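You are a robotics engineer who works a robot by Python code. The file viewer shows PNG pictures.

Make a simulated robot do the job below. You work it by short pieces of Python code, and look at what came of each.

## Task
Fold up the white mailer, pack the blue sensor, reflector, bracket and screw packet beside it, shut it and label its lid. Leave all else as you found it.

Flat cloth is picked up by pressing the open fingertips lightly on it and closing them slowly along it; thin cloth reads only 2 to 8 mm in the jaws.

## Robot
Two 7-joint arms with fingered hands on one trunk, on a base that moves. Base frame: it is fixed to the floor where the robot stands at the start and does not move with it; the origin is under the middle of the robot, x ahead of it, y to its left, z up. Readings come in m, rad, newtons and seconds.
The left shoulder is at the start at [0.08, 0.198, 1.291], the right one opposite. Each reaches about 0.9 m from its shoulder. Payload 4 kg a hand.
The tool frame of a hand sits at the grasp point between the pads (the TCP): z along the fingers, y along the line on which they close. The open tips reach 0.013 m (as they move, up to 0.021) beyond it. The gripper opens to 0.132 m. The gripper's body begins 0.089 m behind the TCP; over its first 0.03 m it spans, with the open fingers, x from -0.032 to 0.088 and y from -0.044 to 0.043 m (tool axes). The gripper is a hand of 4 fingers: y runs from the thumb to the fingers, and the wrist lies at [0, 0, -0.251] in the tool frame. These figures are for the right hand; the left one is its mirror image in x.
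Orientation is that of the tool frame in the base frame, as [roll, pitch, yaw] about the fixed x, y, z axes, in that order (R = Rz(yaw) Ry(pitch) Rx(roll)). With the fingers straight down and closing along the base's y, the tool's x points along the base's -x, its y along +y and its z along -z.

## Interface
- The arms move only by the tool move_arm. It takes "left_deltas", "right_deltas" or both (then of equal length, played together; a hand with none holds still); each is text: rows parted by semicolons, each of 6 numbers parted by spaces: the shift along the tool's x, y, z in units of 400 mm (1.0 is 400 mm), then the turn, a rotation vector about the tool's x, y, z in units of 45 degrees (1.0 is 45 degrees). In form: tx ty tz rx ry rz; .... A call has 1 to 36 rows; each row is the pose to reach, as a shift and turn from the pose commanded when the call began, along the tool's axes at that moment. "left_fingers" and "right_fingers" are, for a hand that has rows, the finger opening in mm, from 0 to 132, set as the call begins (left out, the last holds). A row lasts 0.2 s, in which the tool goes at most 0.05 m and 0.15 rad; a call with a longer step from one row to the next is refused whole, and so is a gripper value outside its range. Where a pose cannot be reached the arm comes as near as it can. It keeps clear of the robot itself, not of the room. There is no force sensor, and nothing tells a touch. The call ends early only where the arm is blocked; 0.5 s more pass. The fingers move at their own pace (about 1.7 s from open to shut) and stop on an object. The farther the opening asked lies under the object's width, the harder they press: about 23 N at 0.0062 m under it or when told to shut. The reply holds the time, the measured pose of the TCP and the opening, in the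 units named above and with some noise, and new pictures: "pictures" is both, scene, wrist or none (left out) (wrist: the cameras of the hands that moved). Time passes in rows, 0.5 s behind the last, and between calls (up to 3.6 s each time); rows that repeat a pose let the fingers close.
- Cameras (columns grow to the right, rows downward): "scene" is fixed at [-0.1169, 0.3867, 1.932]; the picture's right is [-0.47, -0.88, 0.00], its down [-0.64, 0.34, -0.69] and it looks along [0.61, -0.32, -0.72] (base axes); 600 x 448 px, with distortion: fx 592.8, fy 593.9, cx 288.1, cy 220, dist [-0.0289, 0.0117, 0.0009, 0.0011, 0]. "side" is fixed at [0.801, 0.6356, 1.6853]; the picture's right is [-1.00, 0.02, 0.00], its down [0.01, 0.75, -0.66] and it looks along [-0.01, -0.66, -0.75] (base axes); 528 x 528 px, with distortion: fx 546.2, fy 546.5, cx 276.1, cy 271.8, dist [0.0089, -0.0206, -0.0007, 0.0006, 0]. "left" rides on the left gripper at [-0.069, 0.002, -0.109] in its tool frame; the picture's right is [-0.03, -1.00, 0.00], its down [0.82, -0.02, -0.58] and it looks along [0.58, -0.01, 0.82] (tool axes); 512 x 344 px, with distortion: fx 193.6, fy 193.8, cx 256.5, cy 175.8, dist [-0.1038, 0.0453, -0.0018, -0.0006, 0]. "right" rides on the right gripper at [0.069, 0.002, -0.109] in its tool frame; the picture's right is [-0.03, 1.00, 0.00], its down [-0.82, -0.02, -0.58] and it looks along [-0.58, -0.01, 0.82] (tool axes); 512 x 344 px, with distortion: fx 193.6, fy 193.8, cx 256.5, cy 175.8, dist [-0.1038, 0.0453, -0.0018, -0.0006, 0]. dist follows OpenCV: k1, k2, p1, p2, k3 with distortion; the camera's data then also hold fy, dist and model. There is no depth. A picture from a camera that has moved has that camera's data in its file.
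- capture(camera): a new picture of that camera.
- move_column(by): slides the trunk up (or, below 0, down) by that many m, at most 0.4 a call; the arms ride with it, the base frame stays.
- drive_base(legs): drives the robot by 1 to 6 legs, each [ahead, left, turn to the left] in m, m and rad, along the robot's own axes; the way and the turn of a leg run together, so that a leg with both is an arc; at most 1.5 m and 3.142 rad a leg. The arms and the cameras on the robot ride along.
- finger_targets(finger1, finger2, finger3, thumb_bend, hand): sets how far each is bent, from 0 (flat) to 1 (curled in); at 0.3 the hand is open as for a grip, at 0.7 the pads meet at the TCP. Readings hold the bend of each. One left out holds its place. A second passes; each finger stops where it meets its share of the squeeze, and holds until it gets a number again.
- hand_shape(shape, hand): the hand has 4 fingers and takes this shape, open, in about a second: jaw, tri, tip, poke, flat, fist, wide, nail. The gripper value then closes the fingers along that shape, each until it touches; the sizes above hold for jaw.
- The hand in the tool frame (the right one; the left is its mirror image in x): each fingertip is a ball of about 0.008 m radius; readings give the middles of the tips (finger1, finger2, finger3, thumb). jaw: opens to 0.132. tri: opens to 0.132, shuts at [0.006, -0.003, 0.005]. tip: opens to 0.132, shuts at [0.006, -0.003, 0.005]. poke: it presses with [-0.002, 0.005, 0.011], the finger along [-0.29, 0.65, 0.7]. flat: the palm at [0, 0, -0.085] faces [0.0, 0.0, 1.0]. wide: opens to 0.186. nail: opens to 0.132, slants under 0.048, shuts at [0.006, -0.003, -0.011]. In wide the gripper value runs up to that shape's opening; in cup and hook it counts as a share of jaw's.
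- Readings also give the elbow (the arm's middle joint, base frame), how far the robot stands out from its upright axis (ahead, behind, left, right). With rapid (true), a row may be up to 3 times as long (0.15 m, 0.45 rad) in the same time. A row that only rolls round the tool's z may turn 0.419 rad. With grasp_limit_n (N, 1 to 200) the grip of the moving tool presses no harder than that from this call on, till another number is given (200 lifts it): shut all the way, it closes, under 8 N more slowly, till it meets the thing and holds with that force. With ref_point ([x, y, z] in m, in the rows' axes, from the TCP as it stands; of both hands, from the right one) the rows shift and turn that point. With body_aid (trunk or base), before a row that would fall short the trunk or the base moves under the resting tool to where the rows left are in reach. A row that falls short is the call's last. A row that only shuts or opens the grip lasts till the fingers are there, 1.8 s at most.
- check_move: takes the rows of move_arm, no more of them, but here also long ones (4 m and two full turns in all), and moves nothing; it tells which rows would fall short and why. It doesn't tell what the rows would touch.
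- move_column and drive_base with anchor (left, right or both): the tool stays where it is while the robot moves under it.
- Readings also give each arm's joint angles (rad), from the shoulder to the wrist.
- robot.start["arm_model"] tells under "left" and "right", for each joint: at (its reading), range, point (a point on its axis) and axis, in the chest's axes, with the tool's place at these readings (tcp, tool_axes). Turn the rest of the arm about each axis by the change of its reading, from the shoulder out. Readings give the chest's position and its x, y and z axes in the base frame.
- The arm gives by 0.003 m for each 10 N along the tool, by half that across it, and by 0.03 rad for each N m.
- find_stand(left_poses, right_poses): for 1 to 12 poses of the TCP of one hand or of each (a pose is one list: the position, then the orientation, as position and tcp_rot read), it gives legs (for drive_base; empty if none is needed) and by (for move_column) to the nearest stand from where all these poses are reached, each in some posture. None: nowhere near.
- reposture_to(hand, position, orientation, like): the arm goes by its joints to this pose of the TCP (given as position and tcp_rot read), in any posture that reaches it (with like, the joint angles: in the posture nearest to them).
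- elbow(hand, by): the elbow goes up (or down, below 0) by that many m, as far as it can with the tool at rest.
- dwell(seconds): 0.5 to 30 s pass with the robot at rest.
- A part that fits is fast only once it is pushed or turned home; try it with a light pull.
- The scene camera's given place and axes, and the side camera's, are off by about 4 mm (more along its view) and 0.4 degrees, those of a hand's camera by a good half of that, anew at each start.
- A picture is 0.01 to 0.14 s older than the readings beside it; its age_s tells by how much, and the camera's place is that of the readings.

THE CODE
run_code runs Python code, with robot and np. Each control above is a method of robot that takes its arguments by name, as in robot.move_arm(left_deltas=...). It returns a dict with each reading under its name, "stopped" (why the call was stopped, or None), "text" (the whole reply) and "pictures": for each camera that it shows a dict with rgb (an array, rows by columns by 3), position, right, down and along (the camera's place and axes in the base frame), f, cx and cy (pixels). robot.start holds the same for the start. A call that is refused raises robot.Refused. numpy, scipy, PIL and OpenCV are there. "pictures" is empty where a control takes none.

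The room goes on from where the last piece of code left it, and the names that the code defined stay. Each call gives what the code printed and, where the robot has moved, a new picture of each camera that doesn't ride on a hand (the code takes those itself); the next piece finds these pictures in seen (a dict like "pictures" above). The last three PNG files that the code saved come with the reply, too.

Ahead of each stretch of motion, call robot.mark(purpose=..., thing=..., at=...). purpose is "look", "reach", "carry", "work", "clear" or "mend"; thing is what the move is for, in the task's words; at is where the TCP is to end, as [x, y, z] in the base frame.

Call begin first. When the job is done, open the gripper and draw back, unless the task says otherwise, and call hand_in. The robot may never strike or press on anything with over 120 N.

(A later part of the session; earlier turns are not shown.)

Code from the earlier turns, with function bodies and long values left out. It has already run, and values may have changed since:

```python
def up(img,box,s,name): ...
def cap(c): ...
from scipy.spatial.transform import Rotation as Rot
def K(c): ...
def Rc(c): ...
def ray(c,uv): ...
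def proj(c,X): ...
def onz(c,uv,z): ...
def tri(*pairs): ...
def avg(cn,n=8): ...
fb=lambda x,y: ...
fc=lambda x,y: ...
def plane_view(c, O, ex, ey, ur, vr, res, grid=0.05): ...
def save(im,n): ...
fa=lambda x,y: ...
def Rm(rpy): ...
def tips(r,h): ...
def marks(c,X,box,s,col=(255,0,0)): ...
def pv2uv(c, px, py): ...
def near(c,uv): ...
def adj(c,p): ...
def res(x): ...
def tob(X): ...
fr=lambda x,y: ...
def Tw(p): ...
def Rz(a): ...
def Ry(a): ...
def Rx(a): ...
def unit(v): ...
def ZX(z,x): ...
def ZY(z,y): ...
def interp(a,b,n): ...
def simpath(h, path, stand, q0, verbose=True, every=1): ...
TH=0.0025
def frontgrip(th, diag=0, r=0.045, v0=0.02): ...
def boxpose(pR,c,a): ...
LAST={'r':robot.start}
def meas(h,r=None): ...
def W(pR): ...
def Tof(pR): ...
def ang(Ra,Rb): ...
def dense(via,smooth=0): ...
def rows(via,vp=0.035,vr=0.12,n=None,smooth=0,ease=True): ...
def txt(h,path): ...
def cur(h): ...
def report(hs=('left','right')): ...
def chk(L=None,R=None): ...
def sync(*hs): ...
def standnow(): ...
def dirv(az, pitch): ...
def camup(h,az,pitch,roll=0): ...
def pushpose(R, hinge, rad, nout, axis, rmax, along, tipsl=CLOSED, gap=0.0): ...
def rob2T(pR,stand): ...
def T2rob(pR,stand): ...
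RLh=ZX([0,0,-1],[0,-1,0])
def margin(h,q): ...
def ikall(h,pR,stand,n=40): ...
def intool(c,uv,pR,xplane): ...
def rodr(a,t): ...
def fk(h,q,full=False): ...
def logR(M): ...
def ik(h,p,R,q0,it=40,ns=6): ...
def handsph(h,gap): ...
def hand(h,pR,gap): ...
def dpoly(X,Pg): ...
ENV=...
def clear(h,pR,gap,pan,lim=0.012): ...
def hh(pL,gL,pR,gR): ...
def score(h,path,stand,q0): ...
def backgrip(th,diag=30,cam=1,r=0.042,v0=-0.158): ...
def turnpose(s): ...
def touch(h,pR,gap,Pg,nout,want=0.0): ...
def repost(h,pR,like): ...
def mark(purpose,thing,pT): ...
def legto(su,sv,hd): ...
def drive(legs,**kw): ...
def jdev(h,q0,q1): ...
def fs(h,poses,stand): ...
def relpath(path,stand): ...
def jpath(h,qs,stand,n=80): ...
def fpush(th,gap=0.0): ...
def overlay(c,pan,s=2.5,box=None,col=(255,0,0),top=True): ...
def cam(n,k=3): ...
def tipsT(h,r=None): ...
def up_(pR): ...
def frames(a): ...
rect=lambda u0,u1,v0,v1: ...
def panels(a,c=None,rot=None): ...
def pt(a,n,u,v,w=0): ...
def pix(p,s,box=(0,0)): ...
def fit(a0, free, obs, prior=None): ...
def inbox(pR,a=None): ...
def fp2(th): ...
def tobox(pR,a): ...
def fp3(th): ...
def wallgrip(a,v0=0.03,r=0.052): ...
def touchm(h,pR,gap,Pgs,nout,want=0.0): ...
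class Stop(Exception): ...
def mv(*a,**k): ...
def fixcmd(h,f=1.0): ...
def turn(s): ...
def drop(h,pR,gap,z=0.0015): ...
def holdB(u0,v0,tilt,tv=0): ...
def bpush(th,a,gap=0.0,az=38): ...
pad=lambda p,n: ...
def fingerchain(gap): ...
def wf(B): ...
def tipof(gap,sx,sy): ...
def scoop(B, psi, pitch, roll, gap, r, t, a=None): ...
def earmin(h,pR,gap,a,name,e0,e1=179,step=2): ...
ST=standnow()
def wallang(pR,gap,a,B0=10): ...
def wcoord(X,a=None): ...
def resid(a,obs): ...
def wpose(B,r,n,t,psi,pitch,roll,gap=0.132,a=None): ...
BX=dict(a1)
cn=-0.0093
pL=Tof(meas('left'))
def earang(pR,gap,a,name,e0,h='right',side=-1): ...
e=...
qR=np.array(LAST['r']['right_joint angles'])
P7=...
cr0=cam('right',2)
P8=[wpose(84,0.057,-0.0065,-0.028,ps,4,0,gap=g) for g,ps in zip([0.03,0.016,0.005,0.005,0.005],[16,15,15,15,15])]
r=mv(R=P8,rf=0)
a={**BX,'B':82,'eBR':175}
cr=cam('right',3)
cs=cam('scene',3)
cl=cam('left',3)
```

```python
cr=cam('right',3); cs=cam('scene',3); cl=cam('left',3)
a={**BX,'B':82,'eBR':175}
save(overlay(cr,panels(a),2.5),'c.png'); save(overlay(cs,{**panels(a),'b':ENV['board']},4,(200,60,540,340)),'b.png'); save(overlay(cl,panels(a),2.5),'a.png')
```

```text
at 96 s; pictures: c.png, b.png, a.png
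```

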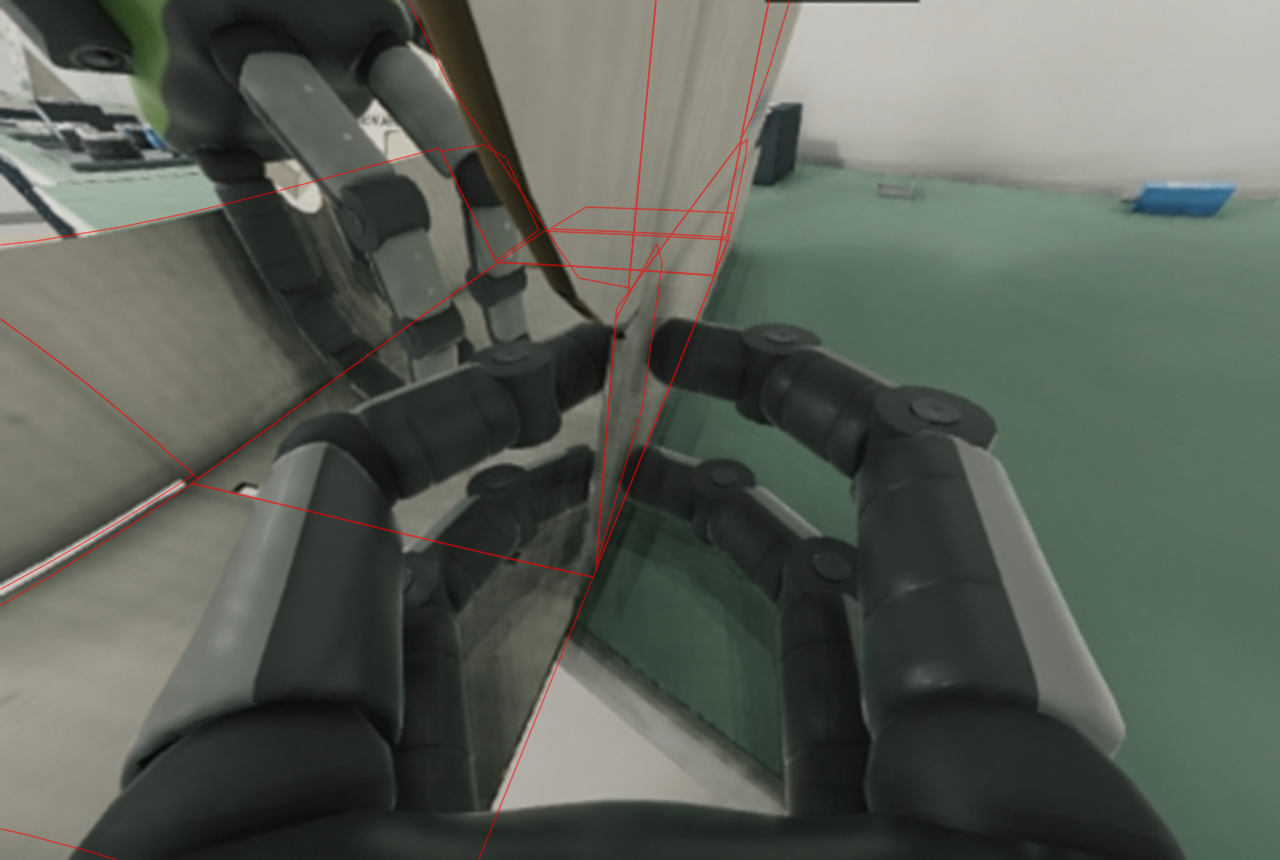

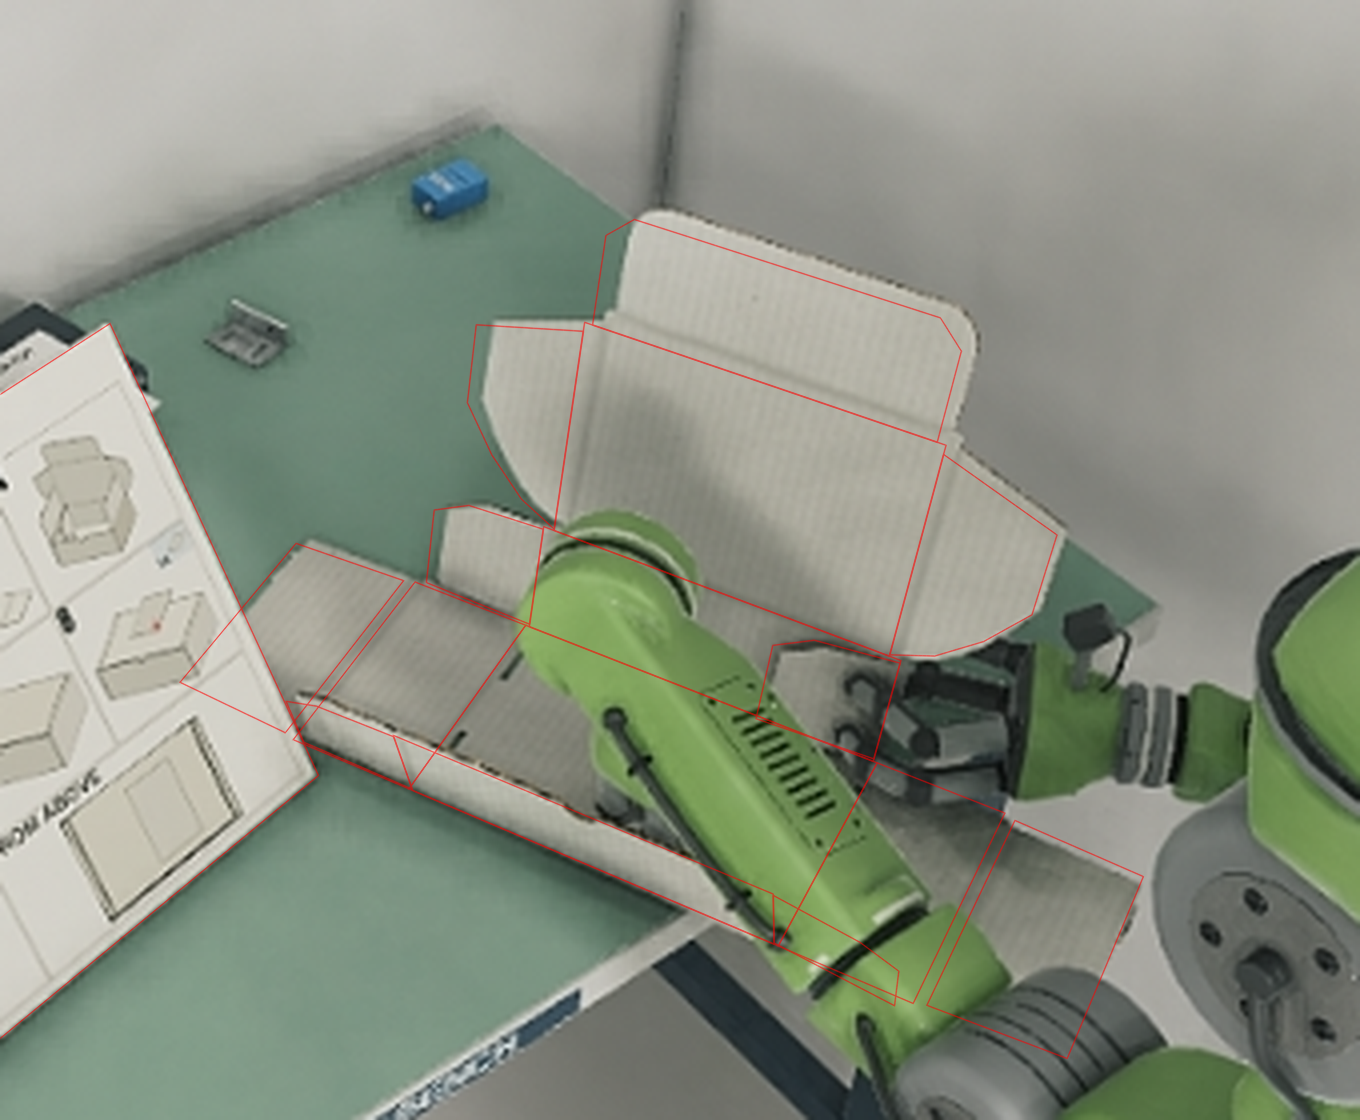

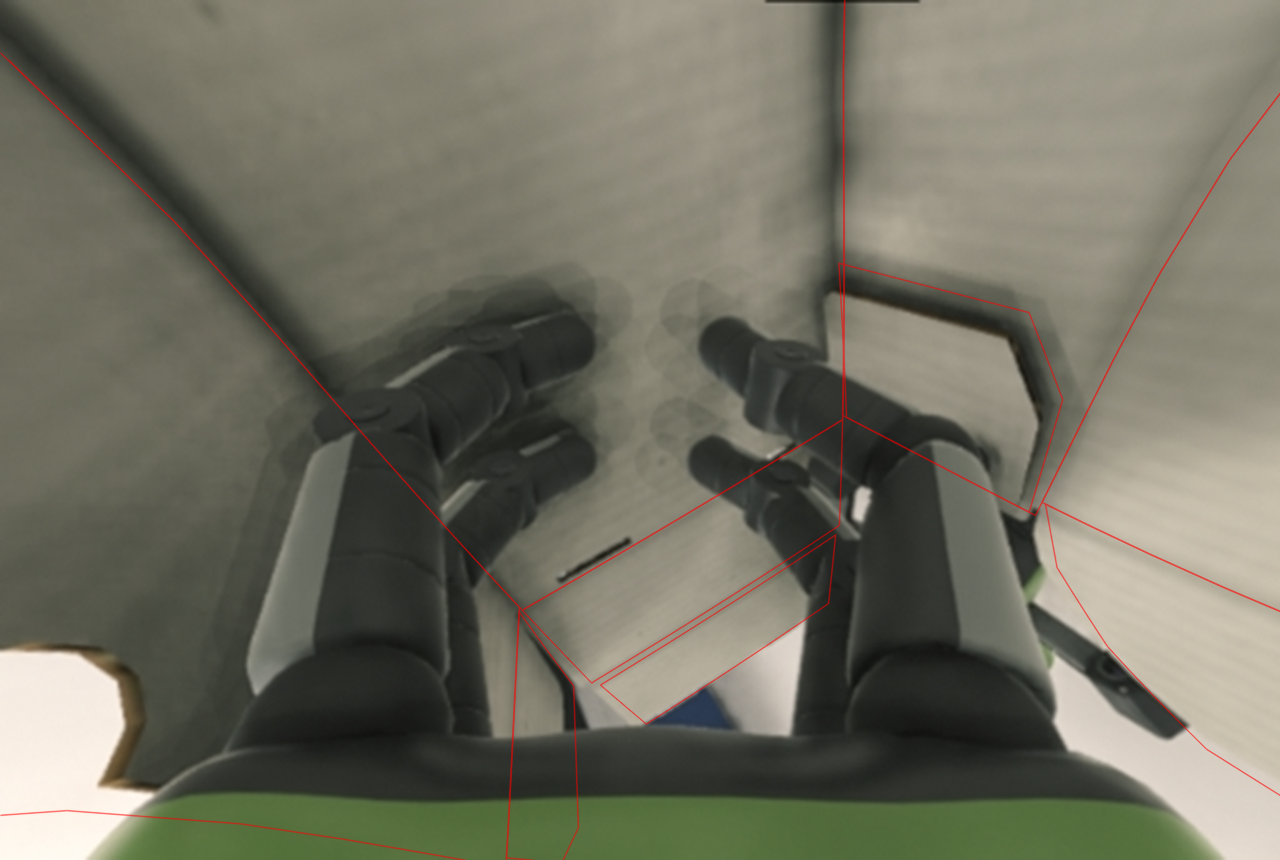

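```python
b1=(200,60); cd=cam('side',3)
obs=[(cs,pix((605,313),4,b1),'lid',(0.304,0.108)),(cs,pix((960,435),4,b1),'lid',(0.304,-0.108)),(cs,pix((306,540),4,b1),'iL',(0.071,0.282)),(cs,pix((440,581),4,b1),'eBL',(0.0805,0.189)),(cs,pix((512,665),4,b1),'base',(0.0405,0.112)),
(cl,pix((594,560),2.5),'base',(-0.0405,-0.112)),(cl,pix((832,5),2.5),'base',(0.0775,0.1),(0.0775,-0.1)),(cl,pix((832,250),2.5),'base',(0.0775,0.1),(0.0775,-0.1)),(cl,pix((828,292),2.5),'eBR',(0.0805,-0.189)),(cl,pix((1010,336),2.5),'eBR',(0.138,-0.189)),
(cr,pix((590,570),2.5),'base',(0.0775,-0.1175)),(cr,pix((190,478),2.5),'base',(-0.0775,-0.1175)),(cr,pix((100,230),2.5),'F',(-0.156,0.1),(-0.156,-0.1)),(cs,pix((400,735),4,b1),'F',(-0.156,0.1),(-0.156,-0.1))]
a1=fit({**BX,'B':80,'eBR':168,'dz':0},['cu','cv','rot','B','eBR','F'],obs); print(resid(a1,obs)); BX=dict(a1)
print(np.round(tobox(cur('left'),BX)[1],2))
RV=Rz(BX['rot'])@RLh; print(np.round(RLh,2))
def earpath(gap=0.07):
    pts=[(-0.089+0.047*np.sin(np.radians(g)),-0.115-0.047*np.cos(np.radians(g))) for g in (-38,-15,10,35,60,85,105)]+[(-0.046,-0.086),(-0.049,-0.069)]
    return [np.array([u-gap/2-0.008,v-0.018,0.05]) for u,v in pts]
qL=np.array(LAST['r']['left_joint angles'])
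for tilt in (Rx(0),Rx(15),Rx(-15),Ry(-12)):
    Rb=tilt@RLh; E=[inbox((p,Rb)) for p in earpath()]
    via=[cur('left'),(cur('left')[0]+[0,0,0.09],cur('left')[1]),(E[0][0]+[0,0,0.06],E[0][1])]+E
    print(np.round(Rb[:,2],2)); simpath('left',rows(via,smooth=8),ST,qL,every=4)
```

```text
{'cu': (-0.0262, 0.0007), 'cv': (0.1296, 0.0007), 'rot': (-69.2996, 0.287), 'B': (77.2973, 0.8161), 'eBR': (168.1231, 1.2173), 'F': (71.3903, 1.788)} rms 0.90 max 3.17
[('lid', (0.304, 0.108), np.float64(1.6)), ('lid', (0.304, -0.108), np.float64(0.7)), ('iL', (0.071, 0.282), np.float64(1.8)), ('eBL', (0.0805, 0.189), np.float64(4.9)), ('base', (0.0405, 0.112), np.float64(0.9)), ('base', (-0.0405, -0.112), np.float64(1.5)), ('base', (0.0775, 0.1), np.float64(2.3)), ('base', (0.0775, 0.1), np.float64(2.2)), ('eBR', (0.0805, -0.189), np.float64(3.3)), ('eBR', (0.138, -0.189), np.float64(0.8)), ('base', (0.0775, -0.1175), np.float64(4.7)), ('base', (-0.0775, -0.1175), np.float64(1.3)), ('F', (-0.156, 0.1), np.float64(0.3)), ('F', (-0.156, 0.1), np.float64(0.1))]
[[-0.3  -0.86  0.42]
 [-0.96  0.27 -0.13]
 [-0.   -0.44 -0.9 ]]
[[ 0. -1.  0.]
 [-1. -0.  0.]
 [ 0. -0. -1.]]
[ 0.  0. -1.]
0 [-0.071  0.123  0.029] e0.0000 [ 0.3  -0.26  0.99  1.24  2.71  2.39 -2.19] elb [-0.37  0.25  0.17] wr [-0.08  0.23  0.25]
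4 [-0.135  0.159  0.105] e0.0001 [ 0.27 -0.68  1.55  1.23  2.27  2.74 -2.35] elb [-0.42  0.25  0.22] wr [-0.14  0.23  0.35]
8 [-0.242  0.22   0.085] e0.0047 [ 0.2  -1.13  1.52  1.68  1.86  2.84 -2.33] elb [-0.52  0.26  0.22] wr [-0.24  0.22  0.33]
12 [-0.167  0.171  0.05 ] e0.0000 [ 0.08 -0.75  1.46  1.3   2.02  2.67 -2.06] elb [-0.45  0.25  0.21] wr [-0.17  0.17  0.3 ]
14 [-0.14   0.185  0.05 ] e0.0000 [ 0.14 -0.65  1.44  1.2   2.03  2.66 -2.11] elb [-0.43  0.25  0.21] wr [-0.14  0.18  0.3 ]
[ 0.    0.26 -0.97]
0 [-0.071  0.123  0.029] e0.0000 [ 0.3  -0.26  0.99  1.24  2.71  2.39 -2.19] elb [-0.37  0.25  0.17] wr [-0.08  0.23  0.25]
4 [-0.135  0.159  0.105] e0.0000 [ 0.25 -0.7   1.43  1.44  2.29  2.66 -2.27] elb [-0.44  0.25  0.2 ] wr [-0.17  0.22  0.35]
8 [-0.241  0.22   0.086] e0.0000 [ 0.02 -0.99  1.08  2.12  1.85  2.65 -2.07] elb [-0.55  0.29  0.18] wr [-0.3   0.2   0.33]
12 [-0.167  0.171  0.05 ] e0.0000 [-0.07 -0.69  1.05  1.77  1.94  2.53 -1.88] elb [-0.48  0.26  0.16] wr [-0.23  0.15  0.29]
14 [-0.14   0.185  0.05 ] e0.0000 [ 0.02 -0.62  1.07  1.69  1.99  2.49 -1.93] elb [-0.46  0.25  0.16] wr [-0.2   0.16  0.29]
[ 0.   -0.26 -0.97]
0 [-0.071  0.123  0.029] e0.0000 [ 0.3  -0.26  0.99  1.24  2.71  2.39 -2.19] elb [-0.37  0.25  0.17] wr [-0.08  0.23  0.25]
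4 [-0.135  0.159  0.105] e0.0003 [ 0.3  -0.64  1.64  1.04  2.22  2.84 -2.45] elb [-0.41  0.25  0.24] wr [-0.12  0.24  0.34]
8 [-0.242  0.22   0.085] e0.0386 [ 0.3  -1.13  1.64  1.43  1.99  2.84 -2.38] elb [-0.51  0.26  0.23] wr [-0.21  0.24  0.31]
12 [-0.167  0.171  0.05 ] e0.0068 [ 0.19 -0.63  1.64  0.84  2.01  2.84 -2.26] elb [-0.41  0.24  0.24] wr [-0.11  0.19  0.29]
14 [-0.14   0.185  0.05 ] e0.0008 [ 0.23 -0.49  1.64  0.68  2.    2.84 -2.32] elb [-0.38  0.24  0.25] wr [-0.08  0.21  0.29]
[ 0.21  0.   -0.98]
0 [-0.071  0.123  0.029] e0.0000 [ 0.3  -0.26  0.99  1.24  2.71  2.39 -2.19] elb [-0.37  0.25  0.17] wr [-0.08  0.23  0.25]
4 [-0.135  0.159  0.105] e0.0000 [ 0.33 -0.68  1.49  1.3   2.38  2.71 -2.33] elb [-0.43  0.25  0.21] wr [-0.15  0.25  0.34]
8 [-0.242  0.22   0.085] e0.0001 [ 0.42 -1.1   1.37  1.84  2.15  2.78 -2.38] elb [-0.54  0.25  0.21] wr [-0.26  0.27  0.33]
12 [-0.167  0.171  0.05 ] e0.0000 [ 0.23 -0.72  1.23  1.57  2.28  2.6  -2.06] elb [-0.47  0.26  0.18] wr [-0.19  0.22  0.3 ]
14 [-0.14   0.185  0.05 ] e0.0000 [ 0.28 -0.64  1.26  1.45  2.29  2.59 -2.1 ] elb [-0.44  0.25  0.18] wr [-0.16  0.23  0.3 ]
at 96 s; pictures: none, as the robot has not moved
```

```python
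Rb=Rx(20)@RLh
def Lpose(u,v,hz,Rb=Rb,gap=0.07):  # near finger (camera side) of the inner pair at box (u,v,hz)
    return inbox((np.array([u,v,hz])-Rb@tipof(gap,-1,-1),Rb))
pts=[(-0.089+0.045*np.sin(np.radians(g)),-0.115-0.045*np.cos(np.radians(g))) for g in (-15,10,35,60,85,105)]+[(-0.047,-0.086),(-0.05,-0.069)]
E=[Lpose(-0.122,-0.156,0.052)]+[Lpose(u,v,0.052) for u,v in pts]
c0=cur('left'); bu_=Rz(BX['rot'])@[1,0,0]
top=Lpose(-0.122,-0.156,0.115)
via=[c0,(c0[0]+[0,0,0.03]+0.004*bu_,c0[1]),(c0[0]+[0,0,0.075]+0.002*bu_,c0[1]),((c0[0]+top[0])/2*[1,1,0]+[0,0,0.118],interp(c0,top,2)[0][1]),top,E[0]]
P9=rows(via,vp=0.028,vr=0.12,smooth=6)
pRr=Tof(meas('right'))
for i,pR in enumerate(P9): g=min(0.07,0.026+0.0155*i); print(i,np.round(pR[0],3),clear('left',pR,g,panels(BX),0.012),hh(pR,g,pRr,0.005))
P10=rows(E,vp=0.016,smooth=2)
e=-5
for i,pR in enumerate(P10):
    e=earang(pR,0.07,{**BX,'F':76},'eFR',e,'left',-1); print(i,e,clear('left',pR,0.07,panels({**BX,'F':76,'eFR':e}),0.012),hh(pR,0.07,pRr,0.005))
simpath('left',P9+P10,ST,qL,every=4); print(robot.check_move(left_deltas=txt('left',[W(x) for x in P9+P10]))['text'][:300])
```

```text
0 [-0.071  0.121  0.025] ['base/tip 2', 'table/tip 6'] fing-tip 54
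1 [-0.07   0.12   0.052] [] tip-tip 47
2 [-0.073  0.122  0.078] [] tip-dist 52
3 [-0.091  0.133  0.094] [] tip-fing 63
4 [-0.113  0.146  0.102] ['F/tip 8'] tip-fing 76
5 [-0.135  0.158  0.11 ] ['F/tip 8'] tip-fing 91
6 [-0.158  0.171  0.116] [] tip-fing 107
7 [-0.181  0.184  0.117] [] tip-fing 122
8 [-0.204  0.198  0.116] [] tip-fing 140
9 [-0.227  0.211  0.115] [] tip-fing 159
10 [-0.246  0.221  0.101] [] dist-fing 171
11 [-0.248  0.222  0.075] ['eFR/tip 10'] fing-fing 166
12 [-0.248  0.222  0.059] ['eFR/dist 5'] fing-fing 163
13 [-0.248  0.222  0.051] ['eFR/dist 2'] fing-fing 162
0 -4.0 ['eFR/dist 0'] fing-fing 154
1 15.0 ['eFR/fing 0'] fing-fing 139
2 31.0 ['eFR/fing -0'] fing-fing 123
3 46.0 ['eFR/fing -0'] fing-fing 108
4 62.0 ['eFR/tip 0'] fing-fing 95
5 82.0 ['eFR/tip -0'] fing-fing 87
6 103.0 ['eFR/tip 0'] fing-fing 84
7 122.0 ['eFR/tip -0'] fing-fing 84
8 138.0 ['eFR/tip 0'] fing-fing 87
9 145.0 ['eFR/tip -0'] fing-fing 90
10 149.0 ['eFR/tip 1'] fing-fing 91
0 [-0.071  0.121  0.025] e0.0000 [ 0.29 -0.25  0.97  1.24  2.72  2.38 -2.18] elb [-0.37  0.25  0.17] wr [-0.08  0.23  0.25]
4 [-0.113  0.146  0.102] e0.0000 [ 0.26 -0.56  1.35  1.37  2.39  2.63 -2.27] elb [-0.41  0.25  0.2 ] wr [-0.14  0.23  0.34]
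8 [-0.204  0.198  0.116] e0.0000 [ 0.1  -0.97  1.28  1.95  1.98  2.66 -2.17] elb [-0.52  0.27  0.19] wr [-0.27  0.2   0.36]
12 [-0.248  0.222  0.059] e0.0000 [-0.07 -0.88  0.73  2.31  1.95  2.44 -1.84] elb [-0.58  0.3   0.16] wr [-0.33  0.19  0.29]
16 [-0.236  0.185  0.051] e0.0000 [-0.23 -0.83  0.8   2.17  1.87  2.48 -1.73] elb [-0.55  0.31  0.15] wr [-0.32  0.15  0.29]
20 [-0.182  0.165  0.051] e0.0000 [-0.17 -0.7   0.93  1.92  1.9   2.47 -1.77] elb [-0.5   0.27  0.15] wr [-0.26  0.13  0.29]
24 [-0.141  0.186  0.051] e0.0000 [-0.03 -0.61  0.94  1.82  1.98  2.41 -1.85] elb [-0.48  0.26  0.15] wr [-0.22  0.16  0.29]
left hand would fall short: row 7, 8, 9, 10, 11, 12, 13, 14, 15, 16, 17, 18, 19 (row 7: the arm would meet the robot's body; short by 0.009 m and 0.035 rad; another posture of the arm reaches the last pose; with body_aid the robot looks for a place from which the rows are in reach)
left fingertips a
at 96 s; pictures: scene, side
```

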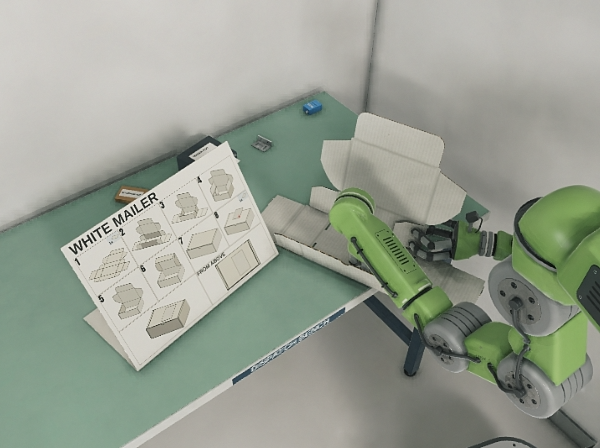

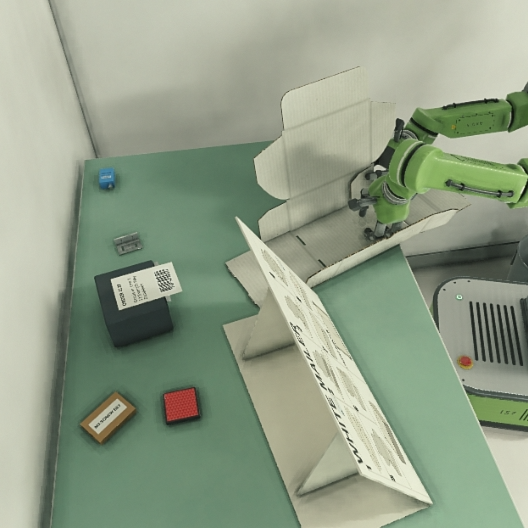

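```python
def short(h,path):
    t=robot.check_move(**{h+'_deltas':txt(h,[W(x) for x in path])})['text']; return t.split('\n')[0][:210]
def Lplan(Rs,Re,htop=0.115):
    Rf=lambda f: Rot.from_rotvec(Rot.from_matrix(Re@Rs.T).as_rotvec()*f).as_matrix()@Rs
    allp=[(-0.122,-0.156)]+pts; fs_=[0,0,0.15,0.35,0.55,0.75,0.9,1,1]
    E=[Lpose(u,v,0.052,Rf(f)) for (u,v),f in zip(allp,fs_)]; top=Lpose(-0.122,-0.156,htop,Rs)
    via=[c0,(c0[0]+[0,0,0.03]+0.004*bu_,c0[1]),(c0[0]+[0,0,0.07]+0.002*bu_,interp(c0,top,5)[0][1]),((c0[0]+top[0])/2*[1,1,0]+[0,0,0.112],interp(c0,top,3)[1][1]),top,E[0]]
    return rows(via,vp=0.028,vr=0.12,smooth=6),rows(E,vp=0.016,smooth=2)
for ax,ay,ex,ey in [(20,-25,20,-10),(30,-25,25,-10),(35,-15,30,0),(10,-25,10,-15),(30,-35,25,-15),(40,-30,35,-10)]:
    A_,B_=Lplan(Ry(ay)@Rx(ax)@RLh,Ry(ey)@Rx(ex)@RLh); print(ax,ay,ex,ey,len(A_),len(B_),short('left',(A_+B_)[:36]))
```

```text
20 -25 20 -10 14 11 left hand would fall short: row 10, 11, 12, 13, 14, 15, 16, 17, 18, 19 (row 10: the arm would meet the robot's body; short by 0.009 m and 0.017 rad; another posture of the arm reaches the last pose; with body_a
30 -25 25 -10 14 11 left hand would fall short: row 9, 10, 11, 12, 13, 14, 15, 16, 17, 18, 19, 20 (row 9: the arm would meet the robot's body; short by 0.009 m and 0.017 rad; another posture of the arm reaches the last pose; with 
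35 -15 30 0 14 11 left hand would fall short: row 9 (row 9: the arm would meet the robot's body; short by 0.009 m and 0.017 rad; another posture of the arm reaches the last pose; with body_aid the robot looks for a place from wh
10 -25 10 -15 14 11 left hand would fall short: row 10, 11, 12, 13, 14, 15, 16, 17 (row 10: the arm would meet the robot's body; short by 0.017 m and 0.017 rad; another posture of the arm reaches the last pose; with body_aid the r
30 -35 25 -15 14 11 left hand would fall short: row 9, 10, 11, 12, 13, 14, 15, 16, 17, 18, 19, 20, 21 (row 9: the arm would meet the robot's body; short by 0.026 m and 0.07 rad; another posture of the arm reaches the last pose; wi
40 -30 35 -10 14 11 left hand would fall short: row 8, 9, 10, 11, 12, 13, 14, 15, 16, 17, 18, 19, 20, 21, 22, 23 (row 8: the arm would meet the robot's body; short by 0.008 m and 0.035 rad; another posture of the arm reaches the l
at 96 s; pictures: scene, side
```

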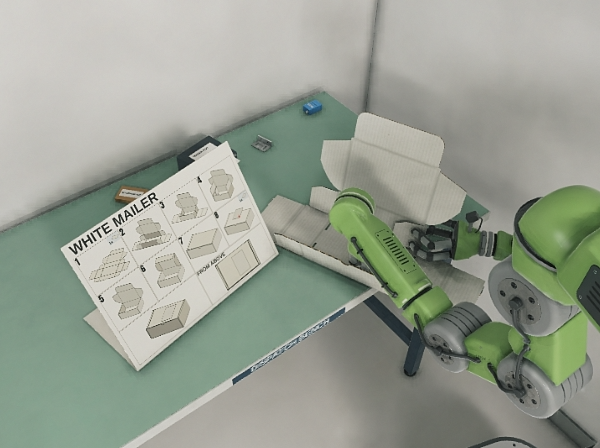

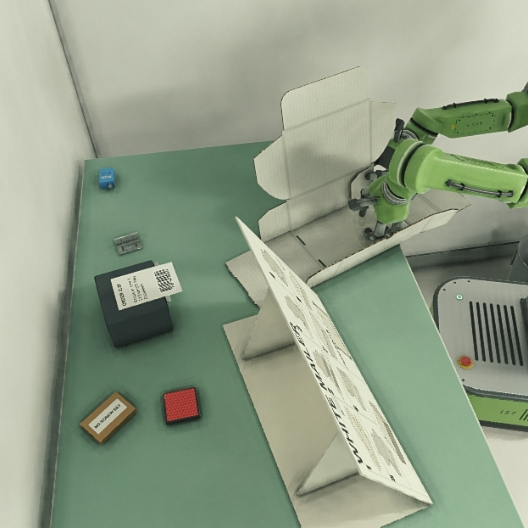

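```python
for ax,ay,ex,ey in [(35,-10,30,0),(35,-5,30,0),(40,-10,35,0),(40,0,35,0),(45,-8,35,0),(30,-10,28,0),(30,0,28,0),(50,0,40,0)]:
    A_,B_=Lplan(Ry(ay)@Rx(ax)@RLh,Ry(ey)@Rx(ex)@RLh,0.112); print(ax,ay,ex,ey,len(A_),len(B_),short('left',(A_+B_)[:36])[:150])
```

```text
35 -10 30 0 14 11 every row is in reach
35 -5 30 0 14 11 every row is in reach
40 -10 35 0 14 11 every row is in reach
40 0 35 0 14 11 every row is in reach
45 -8 35 0 14 11 every row is in reach
30 -10 28 0 14 11 every row is in reach
30 0 28 0 14 11 every row is in reach
50 0 40 0 14 11 every row is in reach
at 96 s; pictures: scene, side
```

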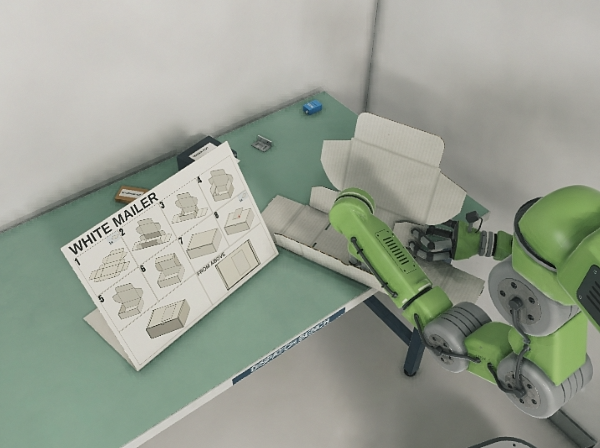

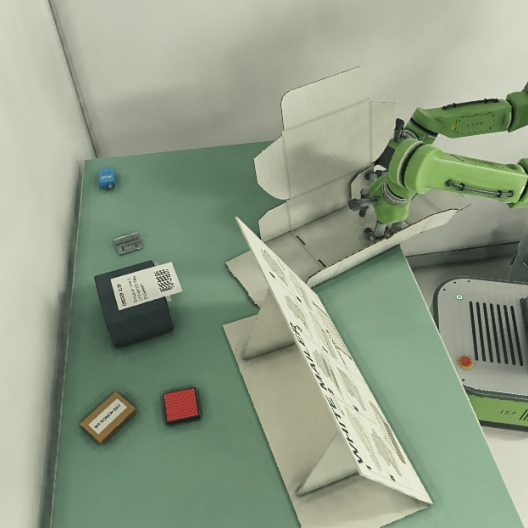

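```python
Rb=Rx(35)@RLh
def Lplan(htop=0.122):
    allp=[(-0.125,-0.154)]+pts
    E=[Lpose(u,v,0.053,Rb) for (u,v) in allp]; top=Lpose(-0.125,-0.154,htop-0.008,Rb)
    via=[c0,(c0[0]+[0,0,0.03]+0.004*bu_,c0[1]),(c0[0]+[0,0,0.078]+0.002*bu_,interp(c0,top,4)[0][1]),((c0[0]+top[0])/2*[1,1,0]+[0,0,0.116],interp(c0,top,3)[1][1]),top,E[0]]
    return rows(via,vp=0.028,vr=0.12,smooth=6),rows(E,vp=0.014,smooth=2)
P9,P10=Lplan()
ok=True
for i,pR in enumerate(P9): g=min(0.07,0.026+0.0155*i); print(i,np.round(pR[0],3),clear('left',pR,g,panels({**BX,'F':74}),0.014),hh(pR,g,pRr,0.005))
e=-5
for i,pR in enumerate(P10):
    e=earang(pR,0.07,{**BX,'F':76},'eFR',e,'left',-1); print(i,e,clear('left',pR,0.07,panels({**BX,'F':76,'eFR':e}),0.014),hh(pR,0.07,pRr,0.005))
print(short('left',P9+P10))
```

```text
0 [-0.071  0.121  0.026] ['base/tip 3', 'F/fing 11', 'table/tip 6'] fing-tip 54
1 [-0.07   0.12   0.053] [] tip-tip 46
2 [-0.071  0.121  0.078] [] tip-tip 46
3 [-0.086  0.13   0.095] [] tip-dist 56
4 [-0.109  0.144  0.101] ['F/tip 7'] tip-fing 68
5 [-0.131  0.158  0.108] ['F/tip 6'] tip-fing 84
6 [-0.154  0.171  0.113] [] tip-fing 101
7 [-0.177  0.185  0.114] [] tip-fing 118
8 [-0.2    0.199  0.112] [] tip-fing 136
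9 [-0.223  0.213  0.11 ] [] tip-fing 156
10 [-0.243  0.224  0.098] [] dist-fing 173
11 [-0.246  0.226  0.071] ['eFR/dist 14'] fing-fing 169
12 [-0.246  0.226  0.055] ['eFR/dist 10'] fing-fing 166
13 [-0.246  0.226  0.047] ['eFR/dist 7'] fing-fing 165
0 -5.0 ['eFR/dist 3'] fing-fing 159
1 6.0 ['eFR/dist 0'] fing-fing 146
2 19.0 ['eFR/dist 0'] fing-fing 134
3 31.0 ['eFR/dist 0'] fing-fing 120
4 44.0 ['eFR/tip 0'] fing-fing 108
5 61.0 ['eFR/tip 0'] fing-fing 96
6 78.0 ['eFR/tip 0'] fing-fing 88
7 95.0 ['eFR/tip 0'] fing-fing 85
8 112.0 ['eFR/tip 0'] fing-fing 83
9 127.0 ['eFR/tip -0'] fing-fing 84
10 140.0 ['eFR/tip 1'] fing-fing 87
11 146.0 ['eFR/tip 1'] fing-fing 89
12 148.0 ['eFR/tip -0'] fing-fing 90
every row is in reach
at 96 s; pictures: scene, side
```

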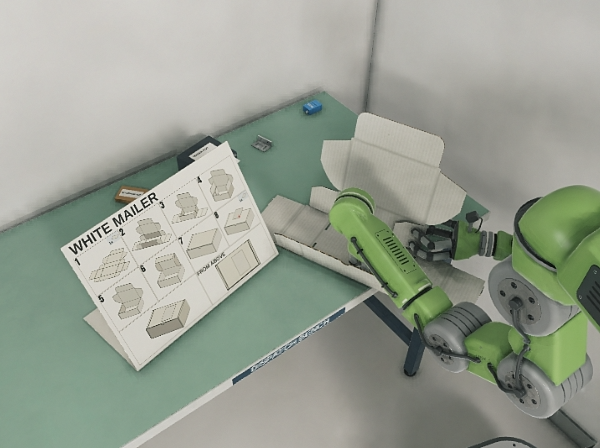

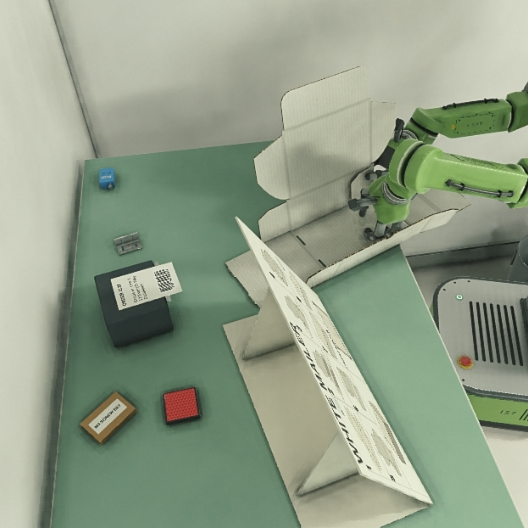

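```python
P9=[(p+[0,0,0.006*(2<i<10)],R) for i,(p,R) in enumerate(P9)]
pr=cur('right'); PR=[(pr[0]+np.array([0.0015,-0.0025,-0.003])*f,pr[1]) for f in (0.5,1,1,1)]
mark('reach','right front ear of the white mailer',P9[-1][0])
mv(L=P9[:4],R=PR)
r=mv(L=P9[4:],lf=70); report(['right'])
cr=cam('right',3); cs=cam('scene',3); cl=cam('left',3); a={**BX,'F':75}
save(overlay(cr,panels(a),2.5),'c.png'); save(overlay(cs,{**panels(a),'b':ENV['board']},4,(200,60,540,340)),'b.png'); save(overlay(cl,panels(a),2.5),'a.png')
```

```text
TEXT ["left joints allow a turn about the tool's z of: [1.047, -5.236]", "right joints allow a turn about the tool's z of: [3.316, -3.142]"]
rows 4 clock 97.2
left T [-0.0831  0.132   0.1012] err mm [3.1 1.7 0.6] deg [-0.1 -0.1  0.1] open 0.0263 q [0.173, -0.574, 1.393, 1.318, 2.485, 2.354, -2.019]
right T [-0.0787  0.0139  0.0389] err mm [ 3.3 -1.7  3.5] deg [ 0.5 -0.1 -0.3] open 0.019 q [-0.29, -0.241, 0.391, 1.36, 1.758, -0.812, 0.197]
TEXT ["left joints allow a turn about the tool's z of: [1.745, -4.363]"]
rows 10 clock 100.8
left T [-0.2446  0.2268  0.0472] err mm [1.5 0.6 0.4] deg [-0.4  0.2 -0. ] open 0.0694 q [-0.375, -1.012, 0.588, 2.377, 1.955, 1.993, -1.257]
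right T [-0.0788  0.014   0.0389] err mm [ 3.2 -1.7  3.5] deg [ 0.4 -0.2 -0.6] open 0.019 q [-0.29, -0.271, 0.452, 1.33, 1.754, -0.81, 0.197]
at 101 s; pictures: scene, side, c.png, b.png, a.png
```

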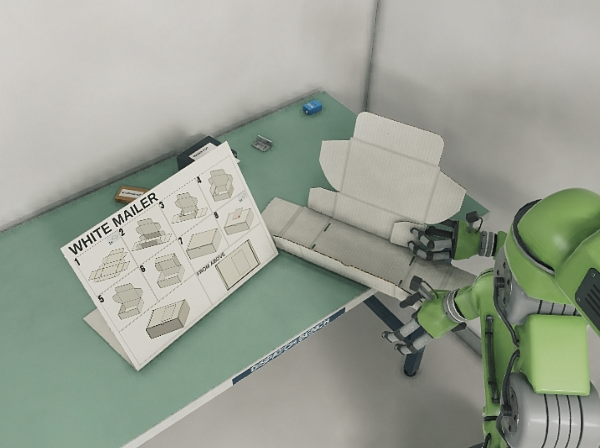

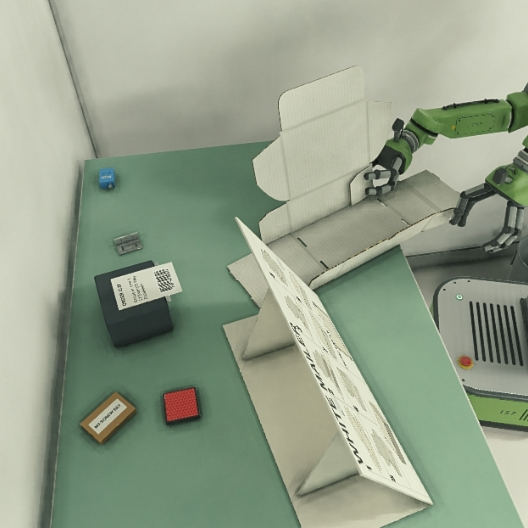

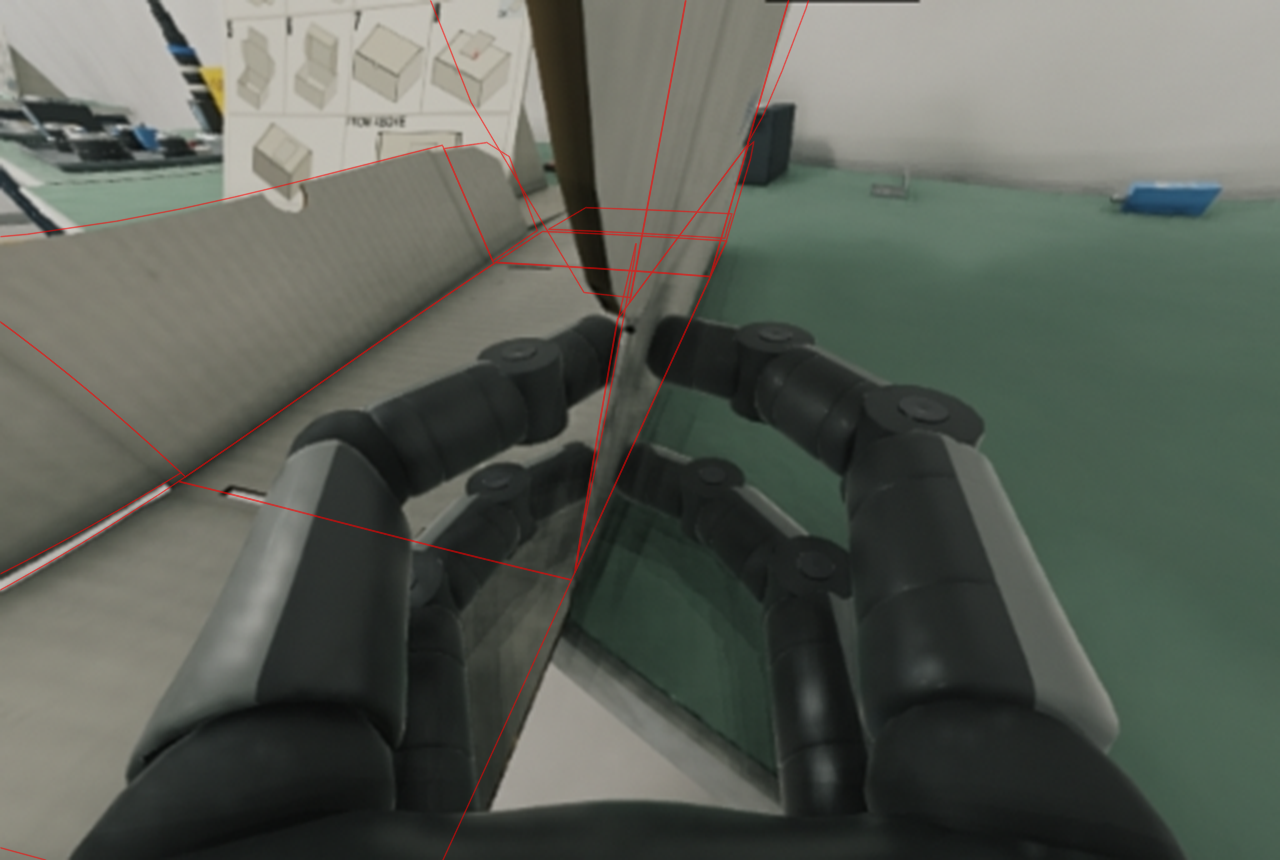

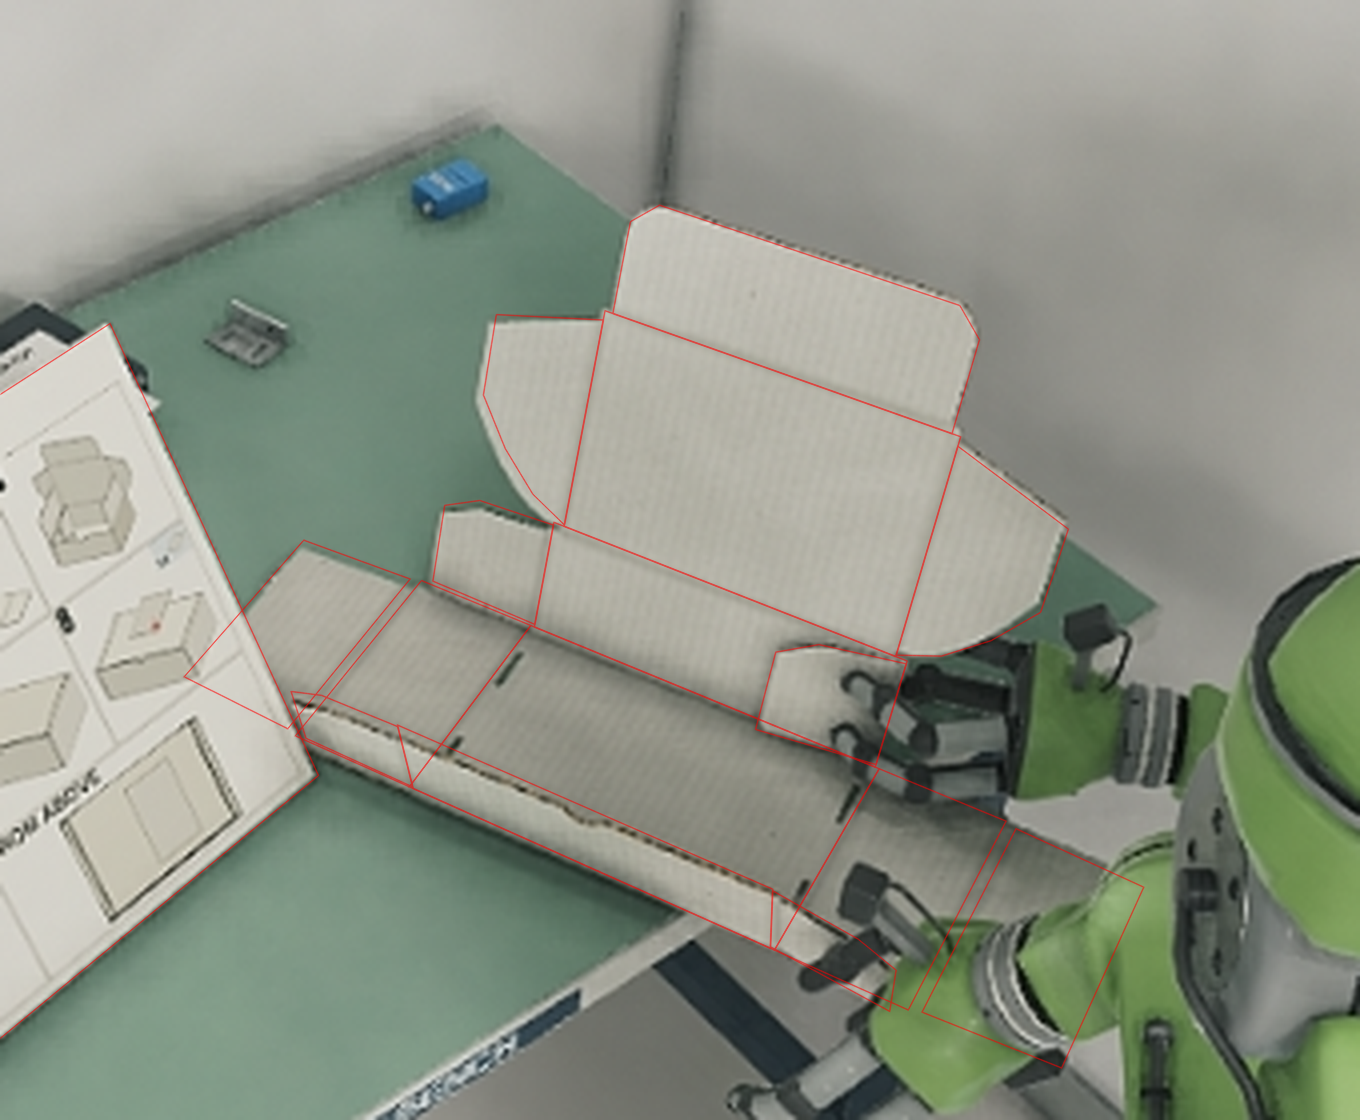

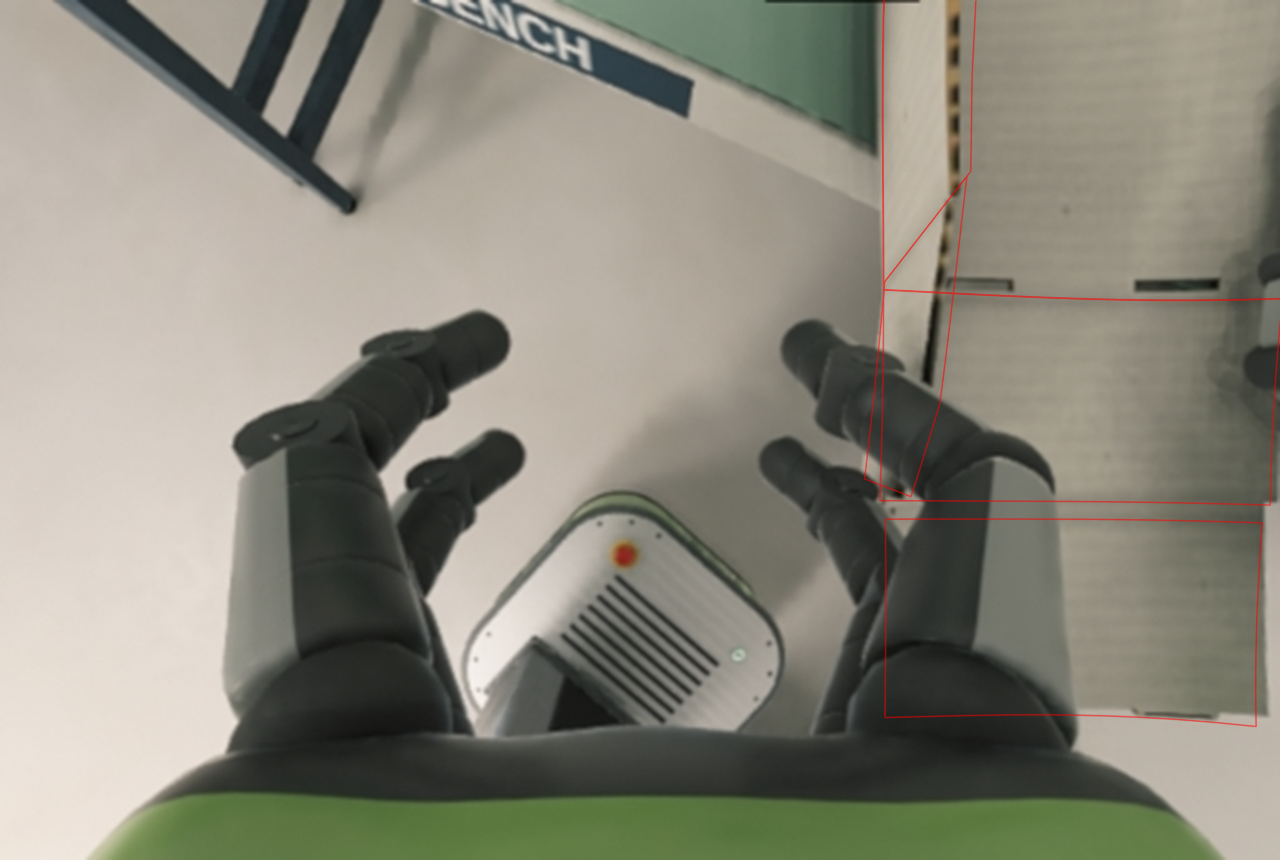

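```python
mark('work','right front ear of the white mailer',P10[-1][0])
r=mv(L=P10); report(['right'])
cr=cam('right',3); cs=cam('scene',3); cl=cam('left',3); a={**BX,'F':72,'eFR':145}
save(overlay(cr,panels(a),2.5),'c.png'); save(overlay(cs,{**panels(a),'b':ENV['board']},4,(200,60,540,340)),'b.png'); save(overlay(cl,panels(a),2.5),'a.png')
```

```text
TEXT ["left joints allow a turn about the tool's z of: [1.745, -4.538]"]
rows 13 clock 103.8
left T [-0.1413  0.1869  0.0487] err mm [-1.2  0.9  1.9] deg [-0.2  0.1 -0.3] open 0.07 q [-0.199, -0.677, 0.756, 2.014, 1.979, 2.059, -1.506]
right T [-0.0793  0.0117  0.0397] err mm [ 2.7 -3.9  4.3] deg [ 0.1 -0.4 -0.9] open 0.017 q [-0.29, -0.274, 0.454, 1.333, 1.751, -0.801, 0.192]
at 104 s; pictures: scene, side, c.png, b.png, a.png
```

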